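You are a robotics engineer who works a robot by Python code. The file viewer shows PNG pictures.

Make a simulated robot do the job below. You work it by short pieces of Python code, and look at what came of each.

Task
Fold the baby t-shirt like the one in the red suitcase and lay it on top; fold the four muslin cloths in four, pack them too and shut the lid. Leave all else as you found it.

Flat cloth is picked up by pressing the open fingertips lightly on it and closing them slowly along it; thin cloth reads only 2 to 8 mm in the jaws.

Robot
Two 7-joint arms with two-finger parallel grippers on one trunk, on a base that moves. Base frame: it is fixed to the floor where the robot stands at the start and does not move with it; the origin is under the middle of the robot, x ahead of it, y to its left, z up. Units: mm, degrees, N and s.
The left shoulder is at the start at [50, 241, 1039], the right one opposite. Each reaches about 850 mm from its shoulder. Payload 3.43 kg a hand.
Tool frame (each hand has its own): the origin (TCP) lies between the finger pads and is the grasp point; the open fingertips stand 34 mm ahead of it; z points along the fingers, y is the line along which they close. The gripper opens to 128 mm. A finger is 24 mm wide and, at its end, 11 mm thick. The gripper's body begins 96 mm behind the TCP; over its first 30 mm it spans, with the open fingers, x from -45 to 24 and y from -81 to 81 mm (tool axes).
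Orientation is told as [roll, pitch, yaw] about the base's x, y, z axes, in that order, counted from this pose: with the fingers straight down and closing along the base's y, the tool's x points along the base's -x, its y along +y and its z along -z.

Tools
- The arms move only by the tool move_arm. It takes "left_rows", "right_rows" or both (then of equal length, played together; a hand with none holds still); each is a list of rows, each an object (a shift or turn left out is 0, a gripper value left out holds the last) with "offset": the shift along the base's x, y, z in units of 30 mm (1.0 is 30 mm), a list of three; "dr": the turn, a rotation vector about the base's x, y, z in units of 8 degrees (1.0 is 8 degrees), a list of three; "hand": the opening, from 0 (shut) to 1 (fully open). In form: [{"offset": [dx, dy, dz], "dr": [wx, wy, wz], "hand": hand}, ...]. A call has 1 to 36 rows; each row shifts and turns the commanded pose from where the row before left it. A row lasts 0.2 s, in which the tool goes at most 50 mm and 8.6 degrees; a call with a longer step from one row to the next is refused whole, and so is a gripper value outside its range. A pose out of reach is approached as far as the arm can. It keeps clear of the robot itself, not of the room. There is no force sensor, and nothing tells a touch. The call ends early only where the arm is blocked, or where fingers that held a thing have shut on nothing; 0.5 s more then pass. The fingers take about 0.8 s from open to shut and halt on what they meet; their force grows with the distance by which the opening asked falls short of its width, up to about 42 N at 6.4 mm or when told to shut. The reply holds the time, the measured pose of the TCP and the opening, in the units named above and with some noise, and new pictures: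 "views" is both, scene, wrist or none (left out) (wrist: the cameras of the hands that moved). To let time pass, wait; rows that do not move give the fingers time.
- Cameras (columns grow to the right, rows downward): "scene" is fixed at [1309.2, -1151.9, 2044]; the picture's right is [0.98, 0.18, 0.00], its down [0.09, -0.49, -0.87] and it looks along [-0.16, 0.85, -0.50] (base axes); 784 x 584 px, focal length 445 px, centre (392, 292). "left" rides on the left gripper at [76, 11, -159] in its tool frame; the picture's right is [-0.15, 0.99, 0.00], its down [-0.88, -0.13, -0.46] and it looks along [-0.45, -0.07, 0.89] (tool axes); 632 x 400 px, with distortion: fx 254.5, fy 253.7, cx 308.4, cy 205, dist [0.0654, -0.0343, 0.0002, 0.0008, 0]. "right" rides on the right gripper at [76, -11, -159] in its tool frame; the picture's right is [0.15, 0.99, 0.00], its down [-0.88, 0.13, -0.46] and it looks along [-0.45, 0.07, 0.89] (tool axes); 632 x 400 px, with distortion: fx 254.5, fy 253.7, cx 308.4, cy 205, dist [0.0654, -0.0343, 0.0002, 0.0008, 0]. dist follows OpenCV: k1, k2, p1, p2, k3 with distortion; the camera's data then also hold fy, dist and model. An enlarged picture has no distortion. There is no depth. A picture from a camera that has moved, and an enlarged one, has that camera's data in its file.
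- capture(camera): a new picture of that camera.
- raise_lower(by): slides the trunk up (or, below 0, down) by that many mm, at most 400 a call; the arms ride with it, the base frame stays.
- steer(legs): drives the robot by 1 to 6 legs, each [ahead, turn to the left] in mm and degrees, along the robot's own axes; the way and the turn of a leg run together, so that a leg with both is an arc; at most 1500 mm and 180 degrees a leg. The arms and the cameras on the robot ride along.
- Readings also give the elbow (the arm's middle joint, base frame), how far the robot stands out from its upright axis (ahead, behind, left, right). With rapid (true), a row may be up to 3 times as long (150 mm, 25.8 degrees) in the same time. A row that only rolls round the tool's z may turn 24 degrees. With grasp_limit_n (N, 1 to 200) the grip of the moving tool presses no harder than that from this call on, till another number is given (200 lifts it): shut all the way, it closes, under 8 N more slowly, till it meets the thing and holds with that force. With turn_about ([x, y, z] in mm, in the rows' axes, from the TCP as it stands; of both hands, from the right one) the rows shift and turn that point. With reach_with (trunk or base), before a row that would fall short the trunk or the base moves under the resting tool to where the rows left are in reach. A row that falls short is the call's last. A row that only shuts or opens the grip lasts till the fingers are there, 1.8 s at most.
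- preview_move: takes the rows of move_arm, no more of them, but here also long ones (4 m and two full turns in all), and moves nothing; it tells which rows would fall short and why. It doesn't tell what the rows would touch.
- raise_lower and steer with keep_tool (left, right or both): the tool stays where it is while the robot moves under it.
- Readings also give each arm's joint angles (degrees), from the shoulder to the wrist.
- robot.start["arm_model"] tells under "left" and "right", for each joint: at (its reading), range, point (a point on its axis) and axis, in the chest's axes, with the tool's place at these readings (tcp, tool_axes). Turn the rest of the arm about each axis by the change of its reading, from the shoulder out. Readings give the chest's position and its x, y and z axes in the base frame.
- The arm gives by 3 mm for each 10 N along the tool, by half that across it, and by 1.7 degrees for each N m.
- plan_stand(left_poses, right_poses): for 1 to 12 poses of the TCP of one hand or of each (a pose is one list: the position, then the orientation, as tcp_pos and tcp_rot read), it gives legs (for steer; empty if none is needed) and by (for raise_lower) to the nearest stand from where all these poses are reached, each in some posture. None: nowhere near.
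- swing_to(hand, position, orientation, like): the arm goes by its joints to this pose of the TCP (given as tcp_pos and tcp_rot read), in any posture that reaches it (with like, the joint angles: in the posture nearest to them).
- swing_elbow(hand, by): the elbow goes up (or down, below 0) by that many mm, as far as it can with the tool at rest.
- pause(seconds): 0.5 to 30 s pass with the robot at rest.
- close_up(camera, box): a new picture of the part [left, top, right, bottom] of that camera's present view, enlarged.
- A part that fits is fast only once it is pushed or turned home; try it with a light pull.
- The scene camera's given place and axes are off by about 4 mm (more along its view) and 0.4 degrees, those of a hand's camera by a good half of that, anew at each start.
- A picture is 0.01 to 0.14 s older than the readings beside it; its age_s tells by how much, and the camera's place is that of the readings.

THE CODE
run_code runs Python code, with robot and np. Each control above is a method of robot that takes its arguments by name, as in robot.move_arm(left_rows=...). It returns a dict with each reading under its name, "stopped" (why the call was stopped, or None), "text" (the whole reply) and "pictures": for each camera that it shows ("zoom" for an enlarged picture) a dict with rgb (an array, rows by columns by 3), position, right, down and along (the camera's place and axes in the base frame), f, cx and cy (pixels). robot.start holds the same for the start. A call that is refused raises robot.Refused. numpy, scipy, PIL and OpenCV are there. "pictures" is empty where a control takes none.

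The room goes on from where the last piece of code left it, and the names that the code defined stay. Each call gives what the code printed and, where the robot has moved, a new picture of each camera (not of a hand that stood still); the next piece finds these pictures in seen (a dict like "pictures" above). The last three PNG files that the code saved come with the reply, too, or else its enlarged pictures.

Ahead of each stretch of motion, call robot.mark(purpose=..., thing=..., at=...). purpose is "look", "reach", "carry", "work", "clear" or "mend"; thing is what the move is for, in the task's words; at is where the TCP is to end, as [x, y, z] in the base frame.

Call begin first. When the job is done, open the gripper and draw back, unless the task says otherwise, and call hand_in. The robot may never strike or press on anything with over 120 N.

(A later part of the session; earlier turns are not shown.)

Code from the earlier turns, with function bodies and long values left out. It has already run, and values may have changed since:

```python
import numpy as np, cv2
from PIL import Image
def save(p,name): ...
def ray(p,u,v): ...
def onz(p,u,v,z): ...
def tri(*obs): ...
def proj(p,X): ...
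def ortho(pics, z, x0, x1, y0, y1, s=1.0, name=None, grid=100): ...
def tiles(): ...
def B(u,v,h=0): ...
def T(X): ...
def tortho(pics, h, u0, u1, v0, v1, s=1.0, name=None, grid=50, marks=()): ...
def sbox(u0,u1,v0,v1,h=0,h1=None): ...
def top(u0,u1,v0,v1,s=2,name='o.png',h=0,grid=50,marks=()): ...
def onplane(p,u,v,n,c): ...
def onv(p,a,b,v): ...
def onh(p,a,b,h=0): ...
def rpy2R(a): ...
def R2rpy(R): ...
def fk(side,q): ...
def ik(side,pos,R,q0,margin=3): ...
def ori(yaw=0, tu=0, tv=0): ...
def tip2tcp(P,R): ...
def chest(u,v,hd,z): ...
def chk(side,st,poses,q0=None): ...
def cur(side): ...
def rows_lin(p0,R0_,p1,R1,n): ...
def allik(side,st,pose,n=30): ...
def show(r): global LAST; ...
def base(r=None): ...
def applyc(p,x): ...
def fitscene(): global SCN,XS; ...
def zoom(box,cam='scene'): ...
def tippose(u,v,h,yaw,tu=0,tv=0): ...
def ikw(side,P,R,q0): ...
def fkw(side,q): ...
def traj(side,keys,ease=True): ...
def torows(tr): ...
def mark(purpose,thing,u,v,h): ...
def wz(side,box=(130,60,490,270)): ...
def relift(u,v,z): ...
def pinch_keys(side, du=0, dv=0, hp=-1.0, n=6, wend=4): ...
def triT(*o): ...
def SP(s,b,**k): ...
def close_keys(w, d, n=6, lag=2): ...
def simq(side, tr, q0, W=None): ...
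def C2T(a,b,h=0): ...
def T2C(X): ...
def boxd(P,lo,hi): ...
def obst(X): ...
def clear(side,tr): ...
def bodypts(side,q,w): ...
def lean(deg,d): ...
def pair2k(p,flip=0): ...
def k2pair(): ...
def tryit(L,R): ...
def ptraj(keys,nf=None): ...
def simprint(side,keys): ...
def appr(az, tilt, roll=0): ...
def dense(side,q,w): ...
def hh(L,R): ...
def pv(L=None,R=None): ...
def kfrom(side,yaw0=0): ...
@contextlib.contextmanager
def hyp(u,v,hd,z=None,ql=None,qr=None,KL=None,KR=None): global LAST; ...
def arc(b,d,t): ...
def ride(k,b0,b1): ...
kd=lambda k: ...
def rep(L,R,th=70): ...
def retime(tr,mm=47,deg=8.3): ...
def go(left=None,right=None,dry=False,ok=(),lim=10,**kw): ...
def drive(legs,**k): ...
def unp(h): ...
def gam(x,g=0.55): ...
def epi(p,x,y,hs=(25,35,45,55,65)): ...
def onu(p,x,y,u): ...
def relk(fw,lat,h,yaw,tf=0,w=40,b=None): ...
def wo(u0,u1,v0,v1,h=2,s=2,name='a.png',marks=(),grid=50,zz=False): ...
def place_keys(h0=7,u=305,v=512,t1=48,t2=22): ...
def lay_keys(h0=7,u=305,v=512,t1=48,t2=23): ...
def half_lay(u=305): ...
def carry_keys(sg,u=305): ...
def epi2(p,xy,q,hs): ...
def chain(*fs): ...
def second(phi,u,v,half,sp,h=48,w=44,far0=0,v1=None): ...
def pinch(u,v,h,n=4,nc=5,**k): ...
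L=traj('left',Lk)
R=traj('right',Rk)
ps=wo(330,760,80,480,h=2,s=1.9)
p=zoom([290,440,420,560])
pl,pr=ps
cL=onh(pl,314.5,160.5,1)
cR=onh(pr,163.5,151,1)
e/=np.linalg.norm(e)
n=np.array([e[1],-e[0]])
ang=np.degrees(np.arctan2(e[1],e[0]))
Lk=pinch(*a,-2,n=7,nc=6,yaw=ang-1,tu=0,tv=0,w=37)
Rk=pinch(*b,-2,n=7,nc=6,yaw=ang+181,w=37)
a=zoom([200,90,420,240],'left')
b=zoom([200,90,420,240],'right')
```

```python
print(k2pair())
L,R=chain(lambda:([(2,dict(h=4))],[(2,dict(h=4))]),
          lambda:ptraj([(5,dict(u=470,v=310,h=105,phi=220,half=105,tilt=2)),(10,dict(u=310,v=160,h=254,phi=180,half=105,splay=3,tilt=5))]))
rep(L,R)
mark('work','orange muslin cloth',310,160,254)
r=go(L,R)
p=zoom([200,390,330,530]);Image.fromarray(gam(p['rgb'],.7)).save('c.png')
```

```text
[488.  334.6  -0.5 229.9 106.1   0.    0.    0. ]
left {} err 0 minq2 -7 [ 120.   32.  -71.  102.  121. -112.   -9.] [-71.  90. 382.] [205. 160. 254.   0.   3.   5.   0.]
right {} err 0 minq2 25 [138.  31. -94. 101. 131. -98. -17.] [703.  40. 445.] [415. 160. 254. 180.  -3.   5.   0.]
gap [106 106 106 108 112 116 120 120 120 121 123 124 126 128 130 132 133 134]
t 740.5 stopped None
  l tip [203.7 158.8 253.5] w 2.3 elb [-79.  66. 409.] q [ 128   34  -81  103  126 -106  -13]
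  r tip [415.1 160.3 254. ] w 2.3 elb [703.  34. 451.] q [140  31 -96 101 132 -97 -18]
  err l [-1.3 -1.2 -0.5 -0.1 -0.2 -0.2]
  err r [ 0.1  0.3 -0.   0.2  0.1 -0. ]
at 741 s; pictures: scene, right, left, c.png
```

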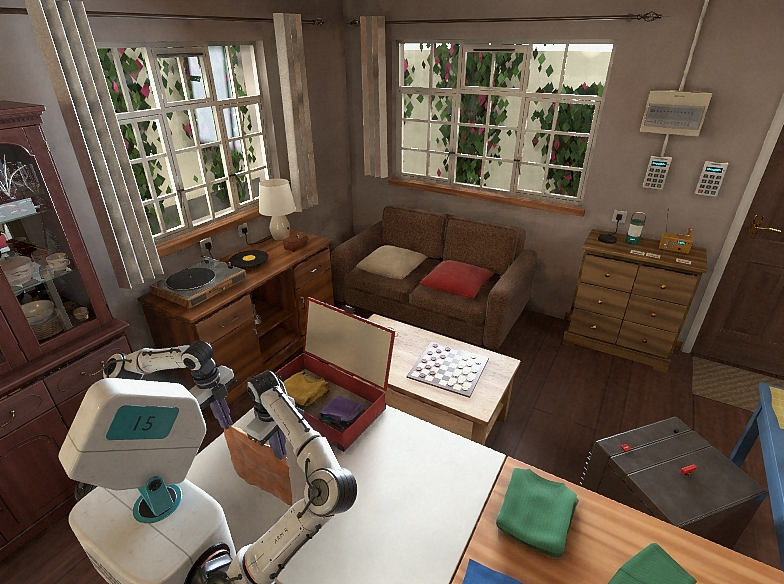

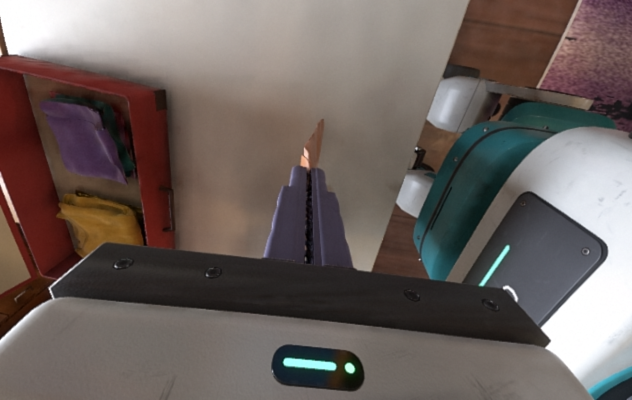

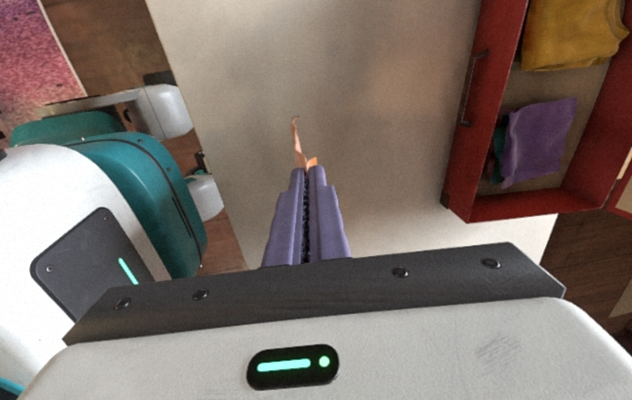

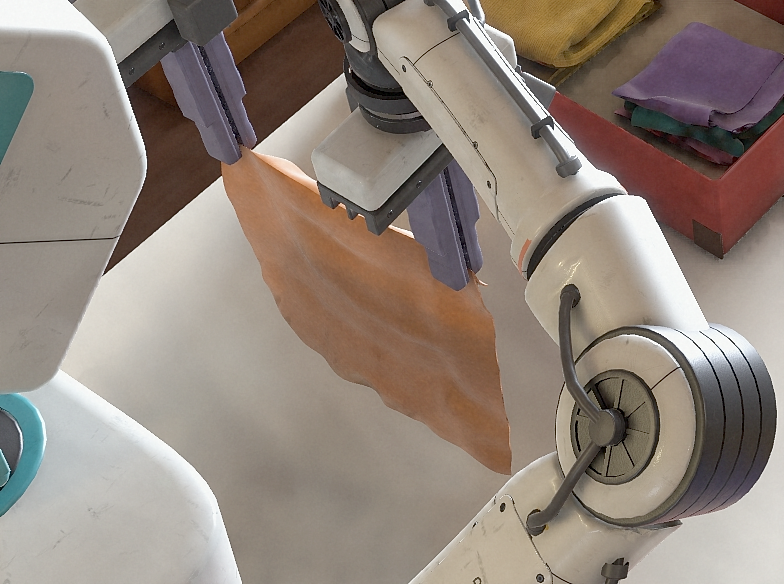

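```python
L,R=ptraj([(3,dict(v=168,h=220,tilt=4)),(3,dict(v=208,h=198,tilt=3)),(6,dict(u=308,v=318,h=102,tilt=2))])
mark('work','orange muslin cloth',308,318,102)
r=go(L,R)
ps=wo(140,470,120,360,h=2,s=2.4)
p=zoom([235,440,335,515]);Image.fromarray(gam(p['rgb'],.7)).save('c.png')
```

```text
t 745.1 stopped None
  l tip [201.6 316.9 100.5] w 2.3 elb [-50. 128. 326.] q [108  28 -93  84 105 -94 -34]
  r tip [413.4 318.  101.5] w 2.3 elb [661. 119. 371.] q [ 118   22 -107   81  116  -85  -36]
  err l [-1.4 -1.1 -1.5  0.1 -0.  -0.1]
  err r [ 0.4 -0.  -0.5 -0.1  0.   0.1]
at 745 s; pictures: scene, right, left, a.png, c.png
```

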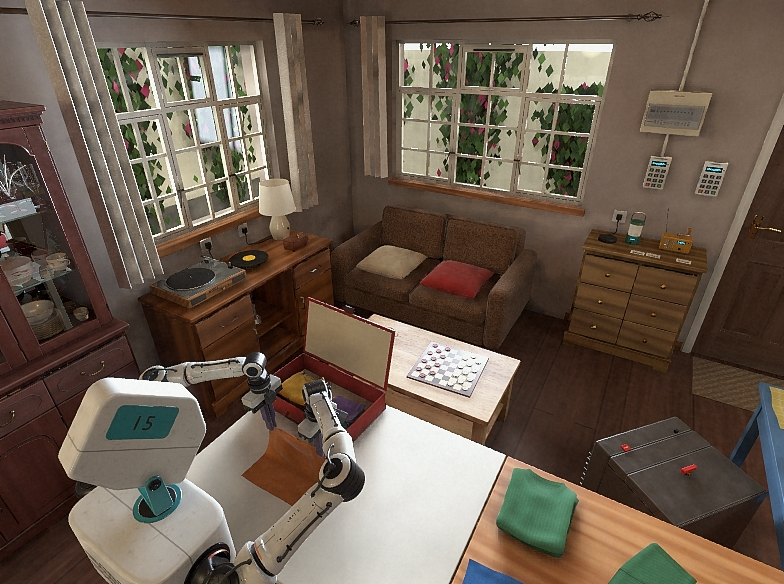

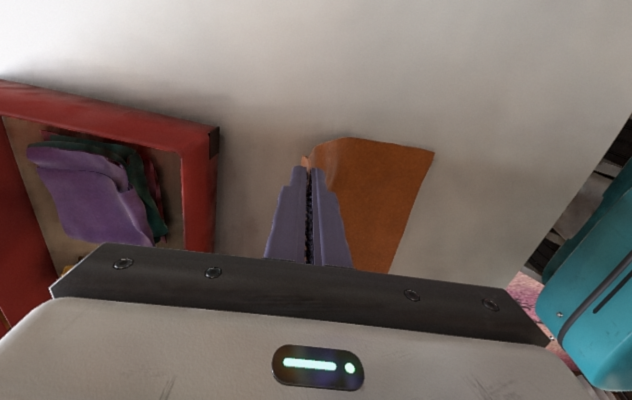

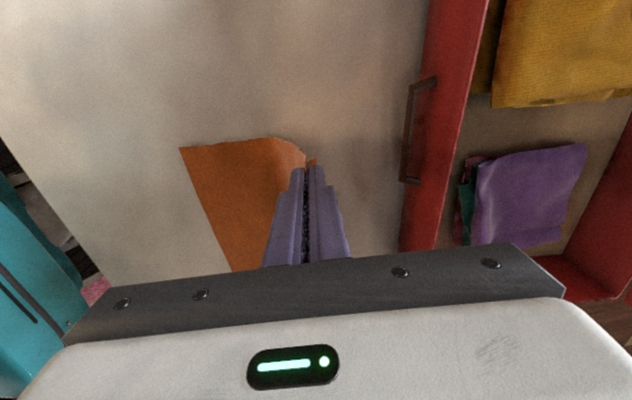

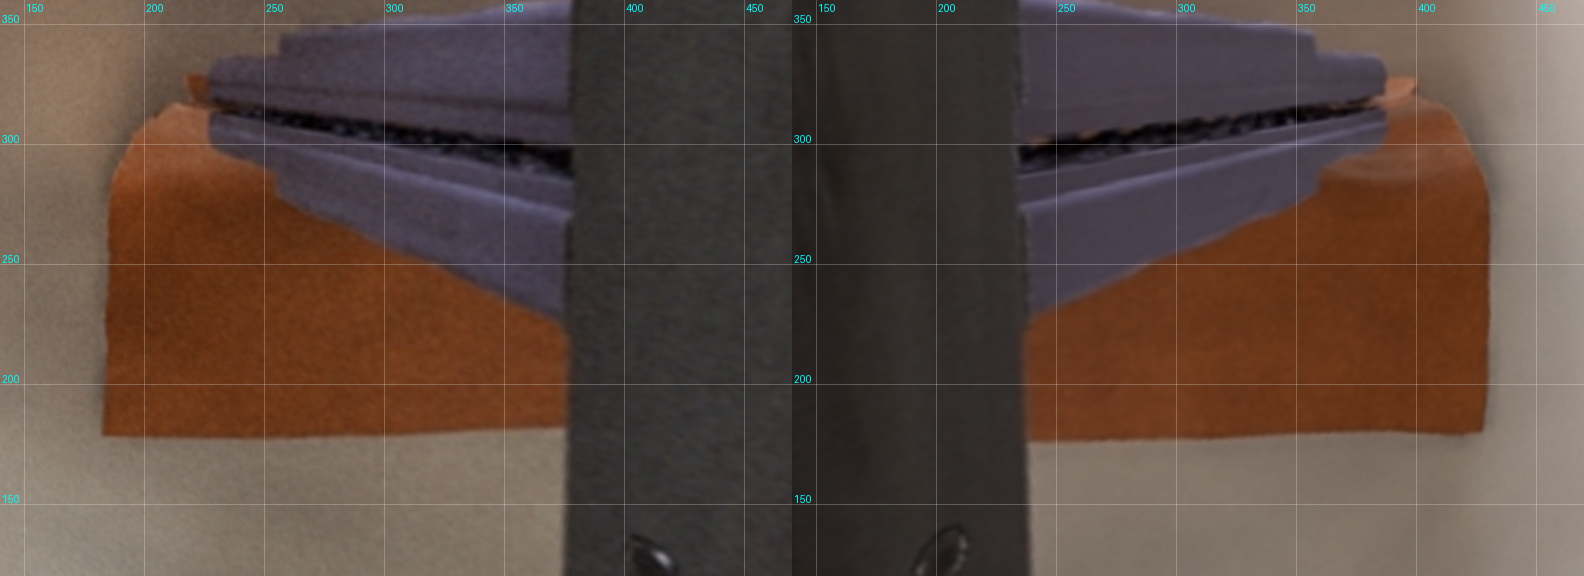

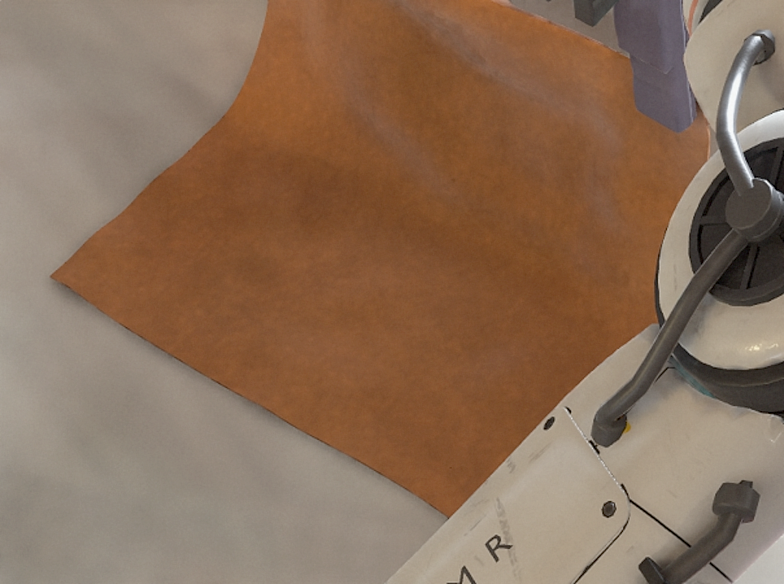

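```python
L,R=ptraj([(4,dict(u=307,v=280,h=64,tilt=8)),(5,dict(v=233,h=13,tilt=18))])
mark('work','orange muslin cloth',307,233,13)
r=go(L,R)
ps=wo(140,470,120,360,h=3,s=2.4)
p=top(150,470,130,350,s=2.6,name='c.png',h=3)
```

```text
t 747.2 stopped None
  l tip [201.7 231.3  11.8] w 2.3 elb [-108.   98.  300.] q [ 105   41 -100  126   82  -78   -3]
  r tip [412.4 232.9  12.7] w 2.3 elb [705.  98. 371.] q [ 120   31 -116  123   89  -65    0]
  err l [-0.3 -1.7 -1.2  0.1  0.3 -0.3]
  err r [ 0.4 -0.1 -0.3 -0.3 -0.2 -0.5]
at 747 s; pictures: scene, right, left, a.png, c.png
```

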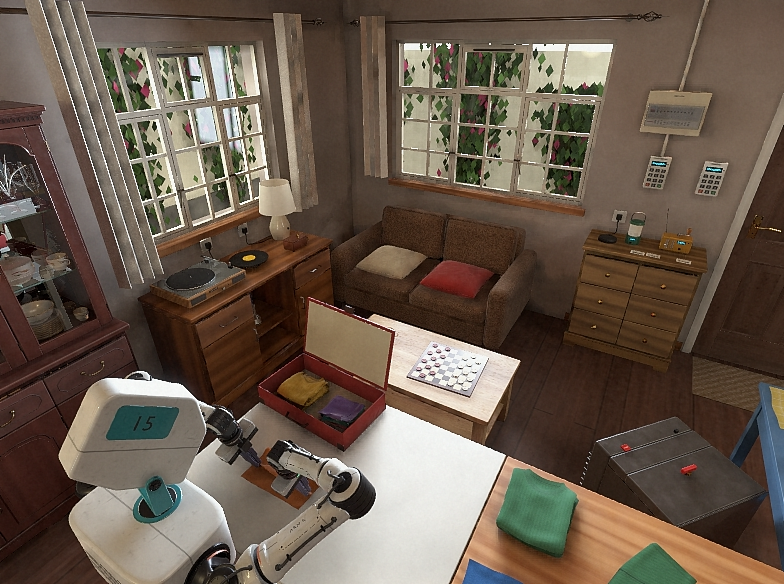

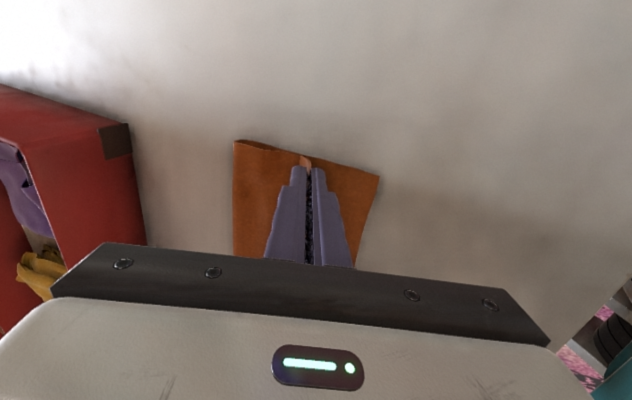

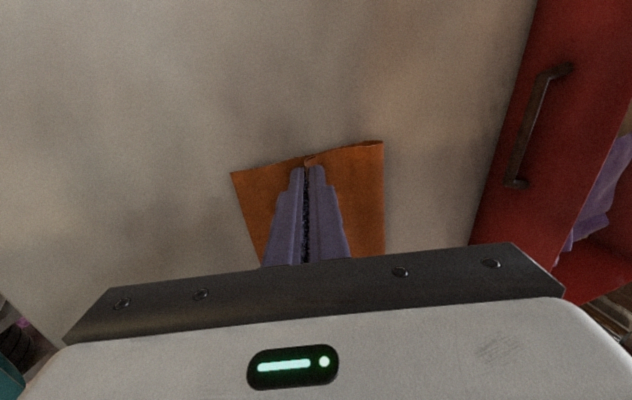

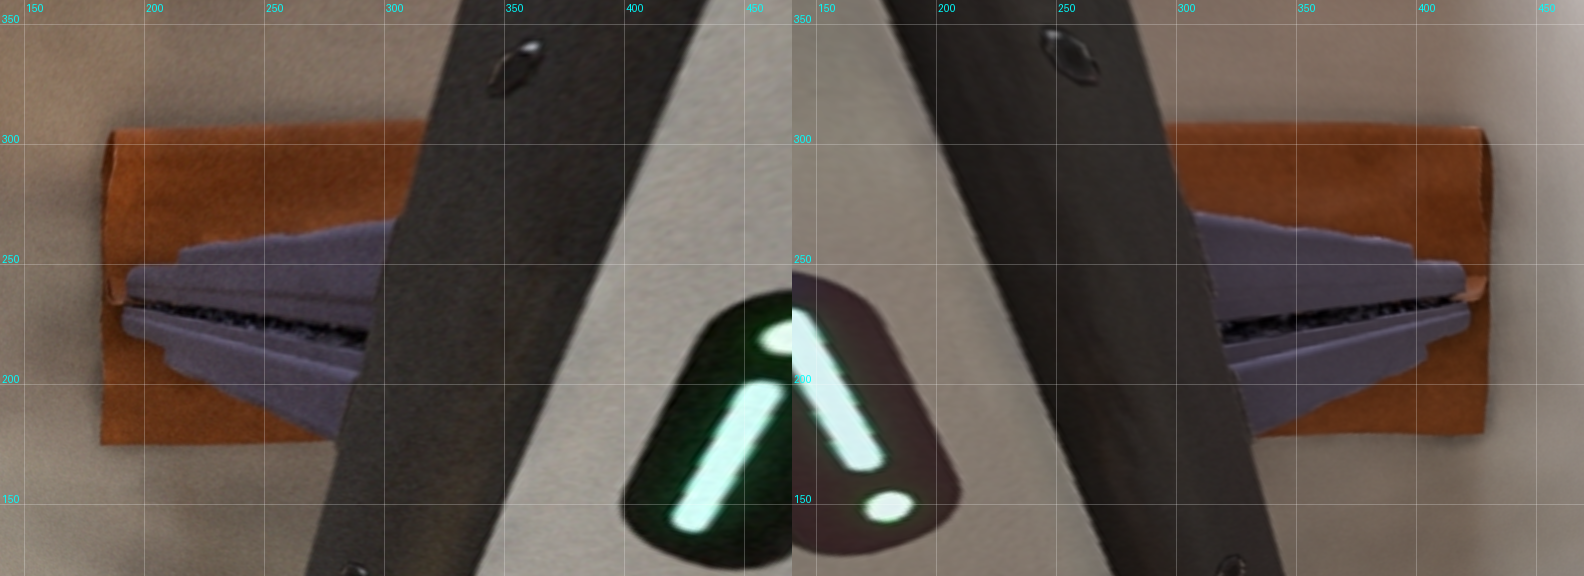

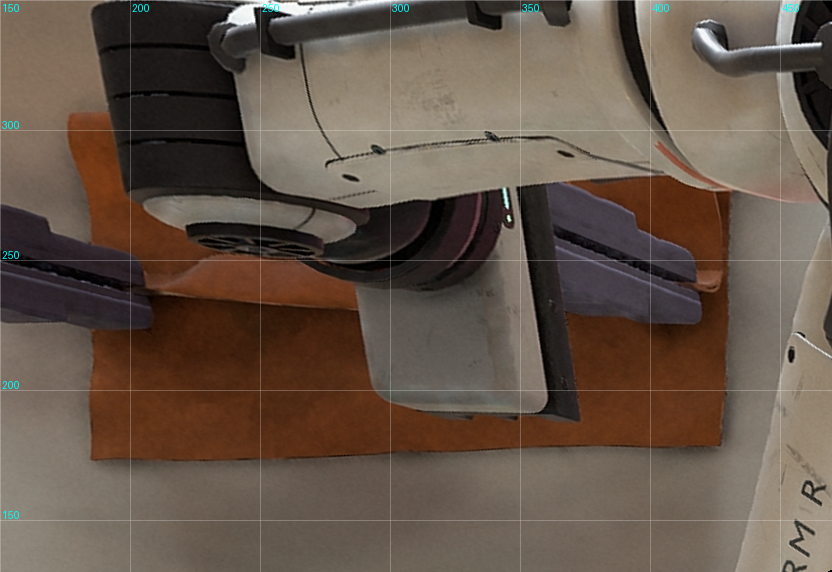

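```python
def second2(phi,u,v,half,sp,h=48,w=40,v1=None):
    # the near hand stays upright, the far hand takes the splay
    L,R=ptraj([(7,dict(u=u,v=v if v1 is None else v1,h=70,phi=(180+phi)/2,half=72,tilt=4,splay=3,w=w-6)),(7,dict(v=v,h=h,phi=phi,half=half,tilt=0,splay=sp,w=w))])
    t=np.clip((np.arange(len(L))-5)/(len(L)-6),0,1);f=t*t*(3-2*t)
    L[:,5]-=f*sp;R[:,5]-=f*sp
    return L,R
L,R=chain(lambda:ptraj([(2,dict(v=225,h=12)),(2,dict(w=20,dv=-1,h=13)),(1,dict(dv=-1)),(3,dict(dv=-24,h=16)),(2,dict(dv=-4,h=52,tilt=14))]),
          lambda:second2(90,306,238,53,1.5,v1=222))
rep(L,R)
mark('work','orange muslin cloth',306,238,48)
r=go(L,R)
ps=wo(140,470,130,350,h=2,s=2.4)
a=zoom([150,80,470,280],'left');b=zoom([150,80,470,280],'right')
Image.fromarray(np.hstack([gam(a['rgb'],.6),gam(b['rgb'],.6)])).save('b.png')
```

```text
left {} err 0 minq2 10 [ 101.   10.  -91.   75.  103.  -95. -115.] [ 43. 161. 296.] [306. 291.  48. -90.   0.  -3.  40.]
right {} err 0 minq2 7 [ 127.    7. -115.  100.  126.  -68.   78.] [578. 109. 420.] [306. 185.  48.  90.   0.  -0.  40.]
gap [133 133 133 133 133 133 133 133 133 133 133 128 120 109  98  86  76  68
  60  52  44  36  30  25  21]
t 753.2 stopped None
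  l tip [305.3 290.2  46.2] w 38.3 elb [ 44. 161. 297.] q [ 100   10  -92   75  102  -94 -115]
  r tip [306.2 185.3  47.9] w 40.3 elb [577. 108. 423.] q [ 128    6 -116  100  126  -67   77]
  err l [-0.7 -0.8 -1.8 -0.4 -0.3  0. ]
  err r [ 0.2  0.3 -0.1  0.   0.1  0. ]
at 753 s; pictures: scene, right, left, a.png, b.png
```

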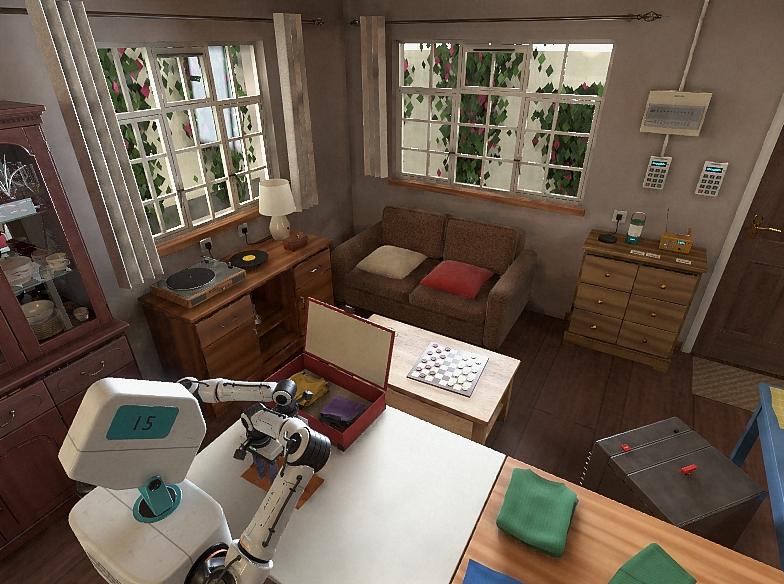

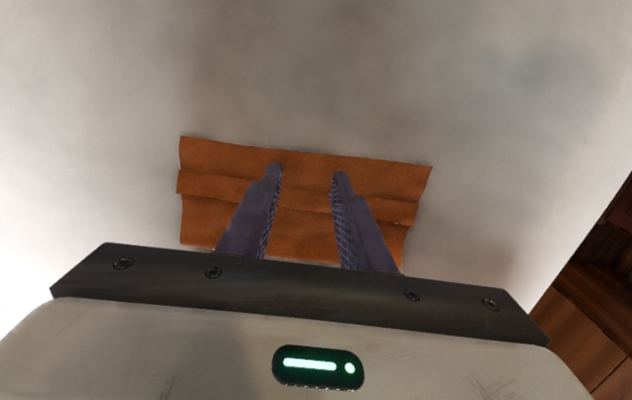

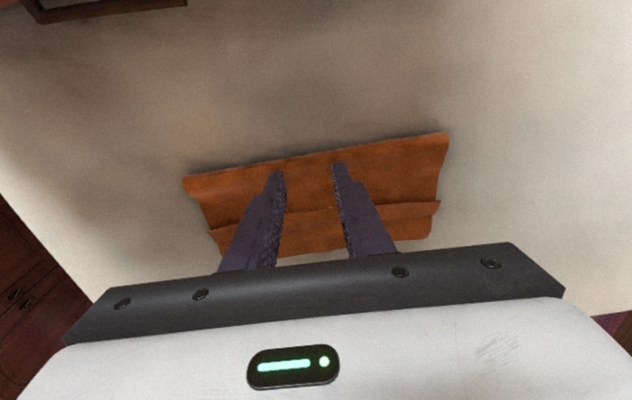

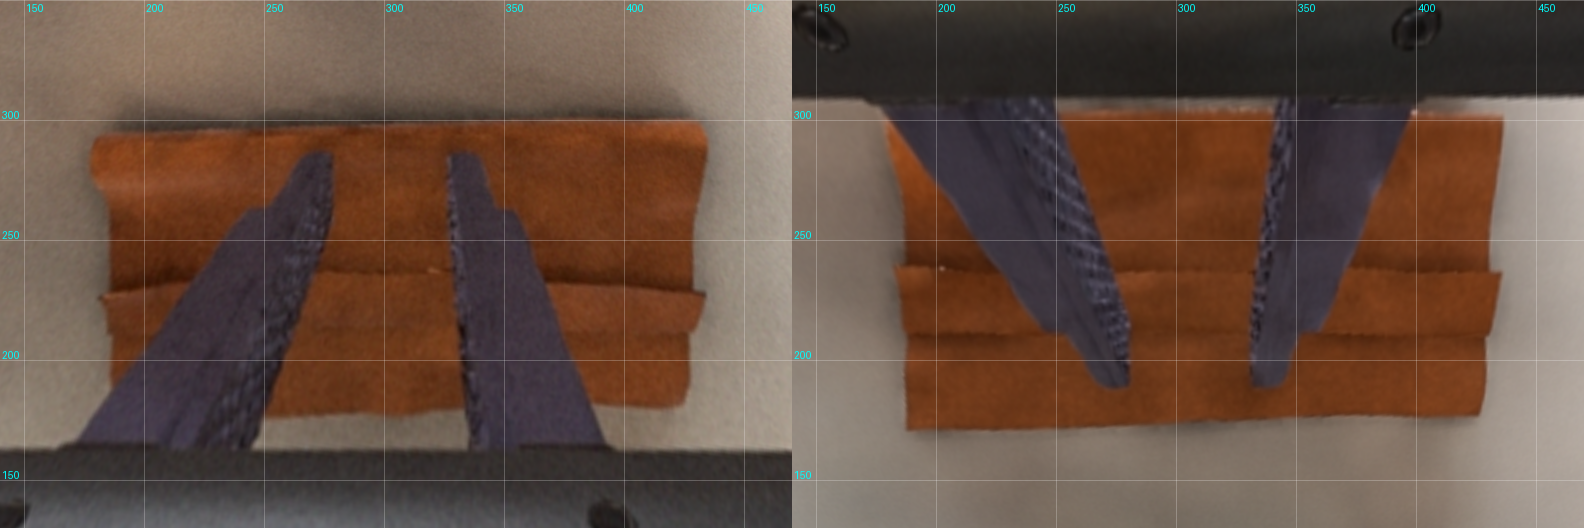

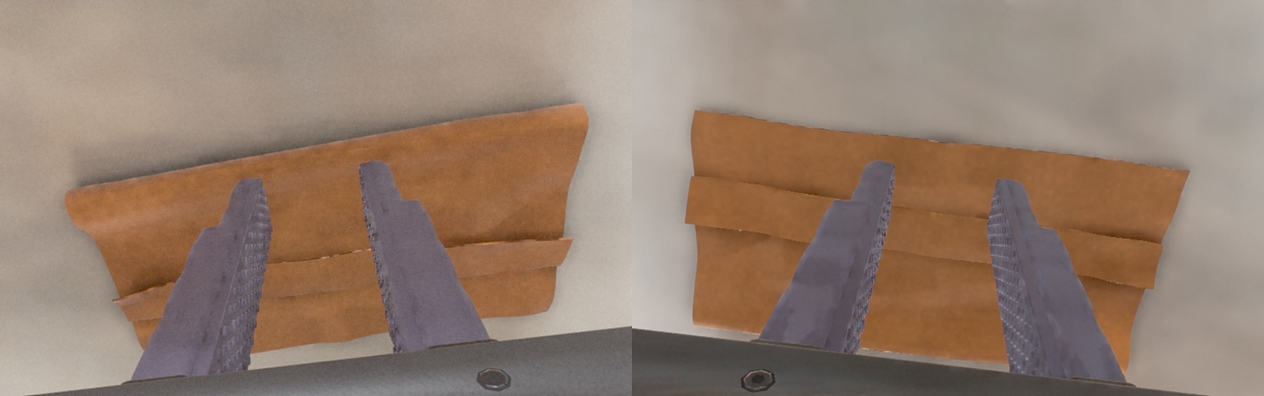

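```python
Lk=[(5,dict(u=306,v=281,h=16,tv=-19,w=40)),(3,dict(h=3.6)),(14,dict(dh=0))]
t=16;dv=12*np.cos(np.radians(t));dh=12*np.sin(np.radians(t))
Rk=[(4,dict(v=225,h=36,tv=t,w=125)),(3,dict(v=242+dv,h=19)),(2,dict(h=3.2+dh)),(1,dict(v=234+dv)),(1,dict(v=229+dv,h=8+dh)),(1,dict(v=220+dv,h=13+dh)),(1,dict(v=209+dv,h=13+dh,tv=12)),(2,dict(v=205,h=7,tv=4)),(2,dict(v=204,h=0.8,tv=0)),(1,dict(dh=0)),(3,dict(v=186,h=42,w=80))]
L=traj('left',Lk);R=traj('right',Rk);rep(L,R);pv(L,R)
```

```text
left {'wall': (53, 'cam', 8)} err 0 minq2 3 [  93.    3.  -92.   54.  109. -102. -127.] [ 83. 167. 257.] [306. 281.   4. -90.   0. -19.  40.]
right {} err 0 minq2 1 [ 127.    6. -116.  100.  126.  -66.   77.] [575. 109. 421.] [306. 186.  42.  90.   0.   0.  80.]
gap [21 29 39 47 48 39 29 24 21 20 28 34 44 45 43 40 35 33 33 36 39 34 34]
idx [ 1  2  3  4  5  6  7  8  9 10 11 12 13 14 15 16 17 18 19 20 21 22]
every row is in reach
left {'wall': (53, 'cam', 8)} ikerr 0.0 q [  93.    3.  -92.   54.  109. -102. -127.]
right {} ikerr 0.0 q [ 127.    6. -116.  100.  126.  -66.   77.]
at 753 s; pictures: scene
```

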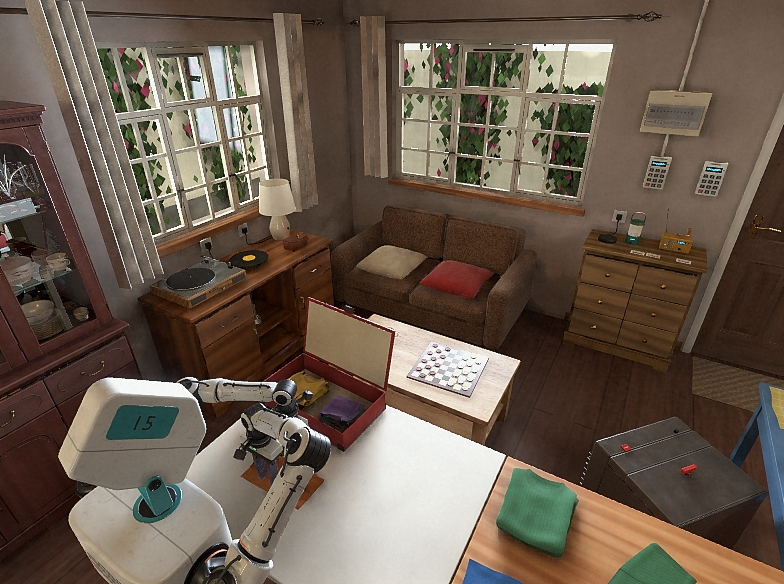

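```python
Lk=[(5,dict(u=306,v=281,h=16,tv=-19,w=40)),(3,dict(h=4.5)),(14,dict(dh=0))]
Rk=Rk[:-1]+[(1,dict(h=10)),(3,dict(v=184,h=42,w=80))]
mark('work','orange muslin cloth',306,204,1)
r=go(Lk,Rk)
ps=wo(140,470,130,350,h=2,s=2.4)
a=zoom([150,80,470,280],'left');b=zoom([150,80,470,280],'right')
Image.fromarray(np.hstack([gam(a['rgb'],.6),gam(b['rgb'],.6)])).save('b.png')
```

```text
t 758.1 stopped None
  l tip [305.2 280.2   5.8] w 39.4 elb [ 83. 167. 255.] q [  93    3  -91   54  108 -103 -127]
  r tip [306.4 183.7  41.5] w 80.3 elb [576. 108. 421.] q [ 127    6 -116  100  126  -66   78]
  err l [-0.8 -0.8  1.3 -0.3 -0.1 -0.1]
  err r [ 0.4 -0.3 -0.5 -0.2  0.   0. ]
at 758 s; pictures: scene, right, left, a.png, b.png
```

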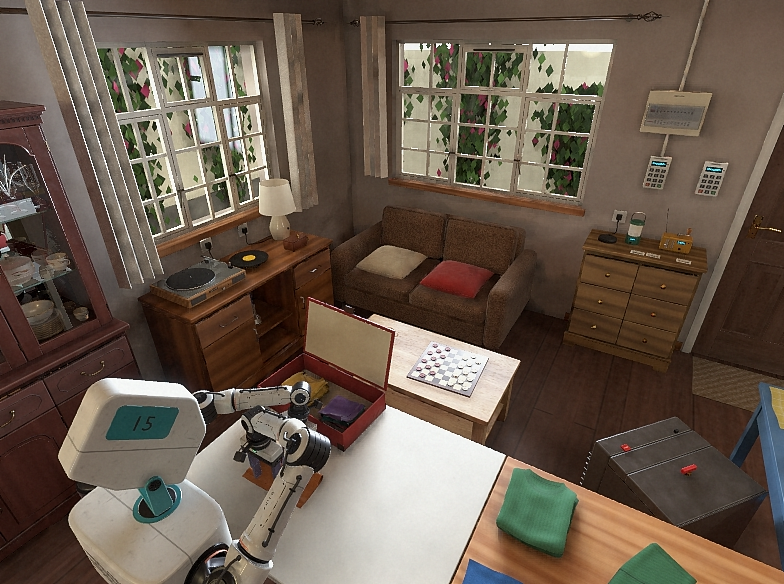

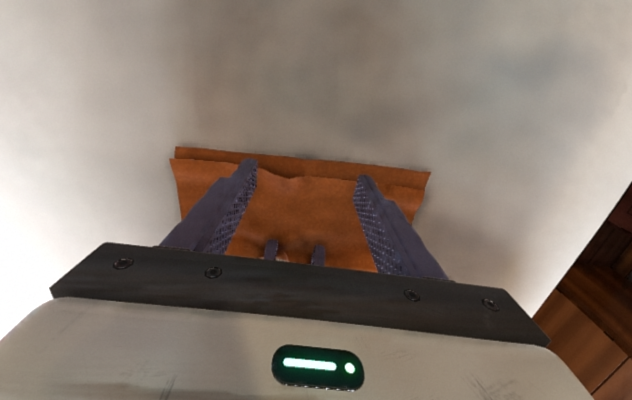

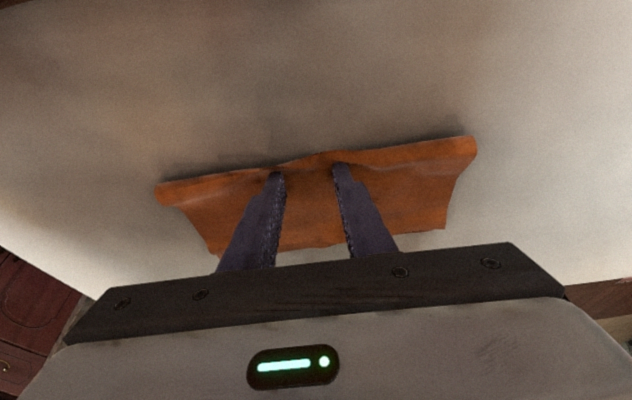

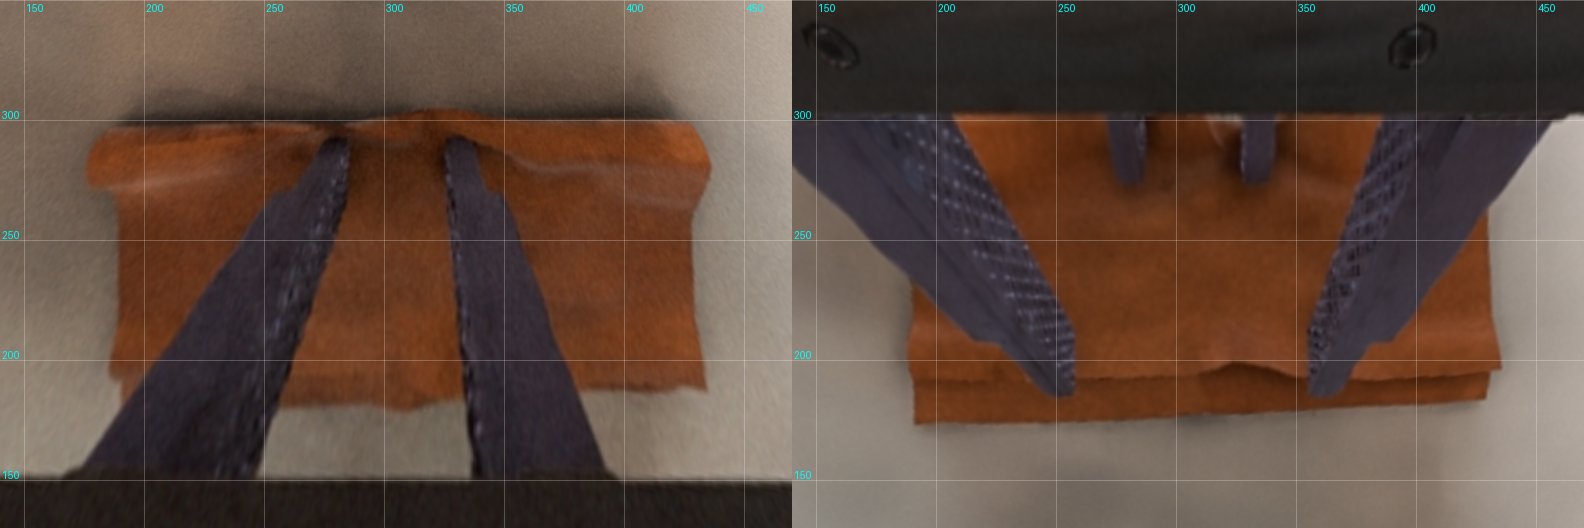

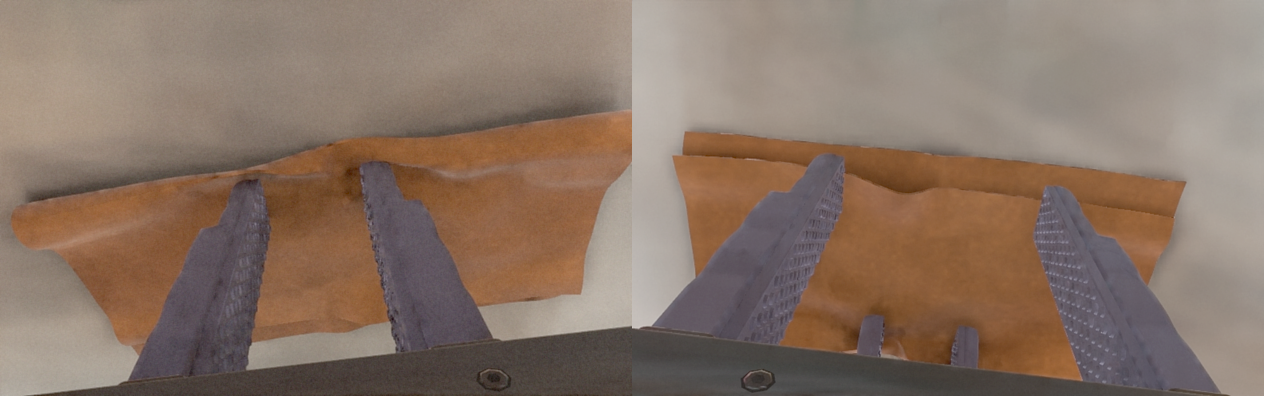

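```python
Rk=[(4,dict(u=309,v=173,h=16,w=40)),(2,dict(v=175,h=4.5)),(1,dict(v=177,h=2.5)),(1,dict(h=-1.5)),(1,dict(dh=0)),(6,dict(w=0,dh=.8)),(2,dict(dh=.7))]
Lk=[(1,dict(h=12)),(4,dict(u=308.5,v=292,h=13,tv=-3)),(2,dict(v=290,h=4)),(1,dict(h=0)),(1,dict(dh=0)),(6,dict(w=0,dh=.8)),(2,dict(dh=.7))]
hh(Lk,Rk)
mark('reach','orange muslin cloth',309,234,0)
r=go(Lk,Rk)
ps=wo(140,470,130,350,h=2,s=2.4)
a=zoom([150,80,470,280],'left');b=zoom([150,80,470,280],'right')
Image.fromarray(np.hstack([gam(a['rgb'],.6),gam(b['rgb'],.6)])).save('b.png')
```

```text
gap [35 42 51 48 40 33 31 29 29 29 29 29 29 29 29 29 29 29]
t 769.0 stopped None
  l tip [308.1 288.9   2.6] w 5.8 elb [ 41. 164. 275.] q [  97   10  -94   77  100  -90 -114]
  r tip [308.6 177.7   1.6] w 1.7 elb [569. 117. 410.] q [ 125    5 -120  104  122  -60   81]
  err l [-0.4 -1.1  1.1 -0.1 -0.   0.2]
  err r [-0.4  0.7  1.6 -0.2 -0.1  0.2]
at 769 s; pictures: scene, right, left, a.png, b.png
```

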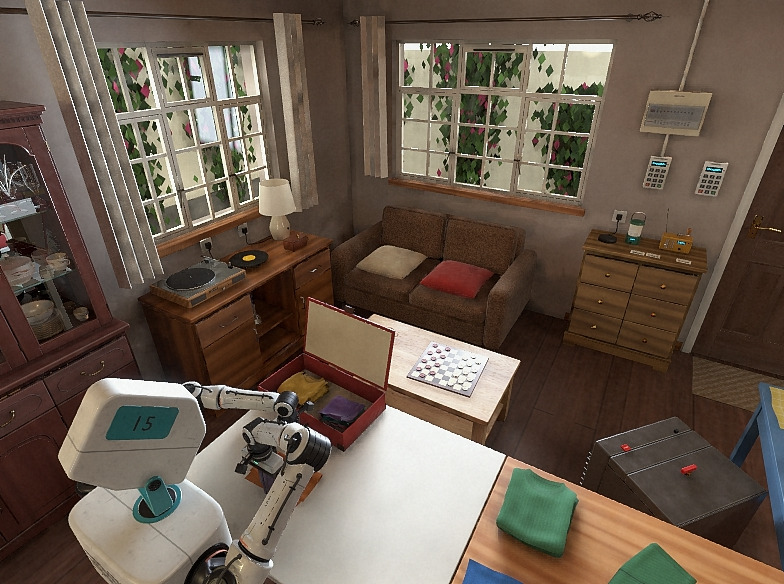

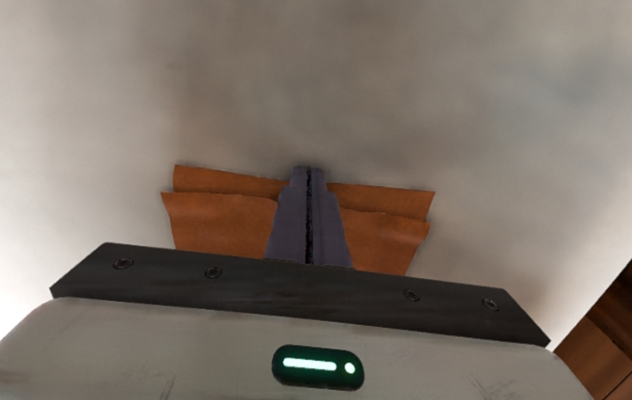

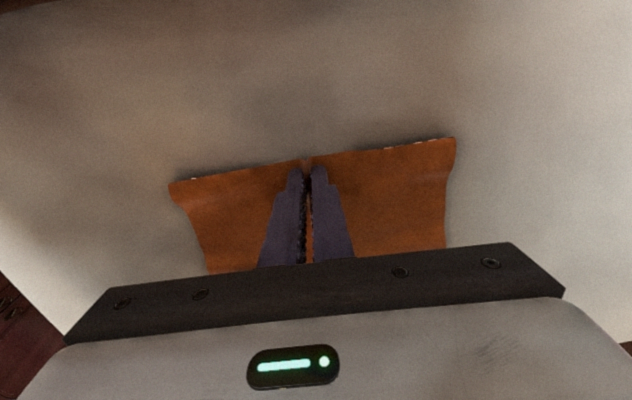

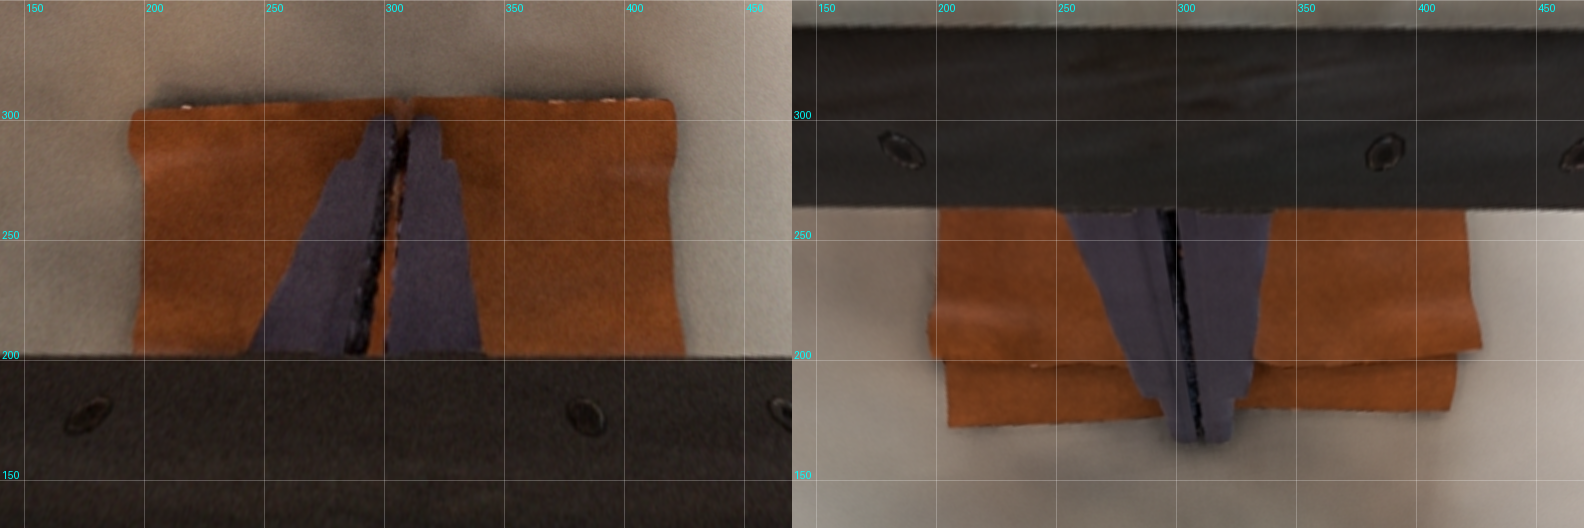

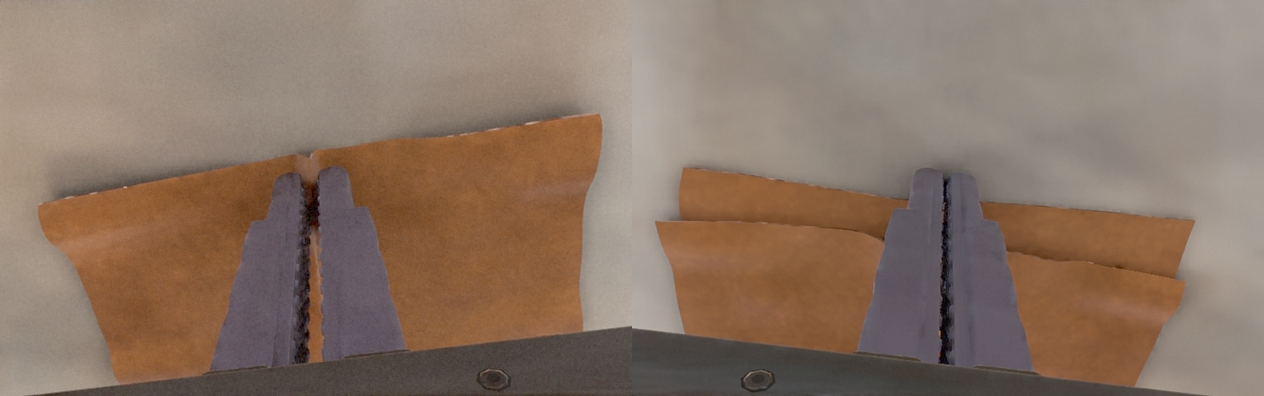

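```python
L,R=chain(lambda:([(2,dict(h=6))],[(2,dict(h=5))]),lambda:ptraj(carry_keys(+1,320)+lay_keys(44,u=321,v=513,t1=50)))
rep(L,R);pv(L,R)
```

```text
left {'wall': (31, 'finger', 37), 'handle': (54, 'finger', 37)} err 0 minq2 -3 [105.   5. -96.  45.  91. -78. -53.] [ 72. 157. 320.] [263. 500. 115.  -4.   3.  23.  16.]
right {'wall': (26, 'finger', 40)} err 0 minq2 -4 [ 110.    3. -107.   46.  100.  -75.  -44.] [558. 150. 340.] [375. 494. 115. 176.  -0.  23.  16.]
gap [29 29 29 30 30 30 30 30 30 30 30 30 30 30 29 29 29 29 29 29 29 29 29 28
 28 28 29 29 29 29 29 29 29 29 29 29 29 29 29 29 29 29 29 29]
idx [ 1  2  4  5  6  7  8 10 11 12 13 14 16 17 18 19 20 22 23 24 25 26 27 29
 30 31 32 33 35 36 37 38 39 41 42 43]
every row is in reach
left {'wall': (31, 'finger', 37), 'handle': (54, 'finger', 37)} ikerr 0.0 q [105.   5. -96.  45.  91. -78. -53.]
right {'wall': (26, 'finger', 40)} ikerr 0.0 q [ 110.    3. -107.   46.  100.  -75.  -44.]
at 769 s; pictures: scene
```

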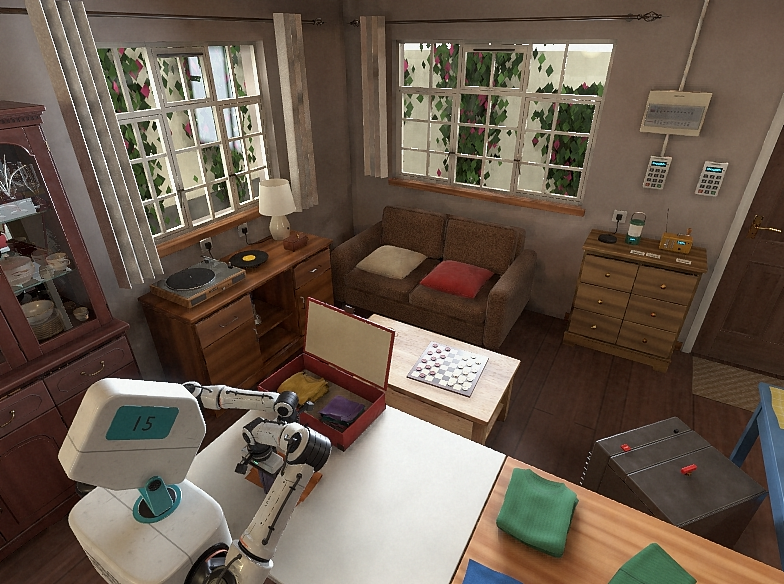

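```python
LL,RR=L,R
mark('carry','orange muslin cloth',319,513,58)
r=go(LL[:22],RR[:22])
a=zoom([200,70,440,260],'left');b=zoom([220,90,460,280],'right')
Image.fromarray(np.hstack([gam(a['rgb'],.6),gam(b['rgb'],.6)])).save('b.png')
p=zoom([295,360,395,440]);Image.fromarray(gam(p['rgb'],.8)).save('c.png')
```

```text
t 773.8 stopped None
  l tip [266.2 590.6 208.9] w 3.5 elb [ 85. 152. 336.] q [108   2 -97  39  81 -62 -52]
  r tip [380.4 584.4 209. ] w 2.0 elb [541. 144. 355.] q [ 113    0 -110   39   89  -61  -44]
  err l [-1.5 -0.9 -1.1 -0.2  0.1 -0.2]
  err r [-0.  -0.1 -1.   0.2 -0.3 -0.5]
at 776 s; pictures: scene, right, left, b.png, c.png
```

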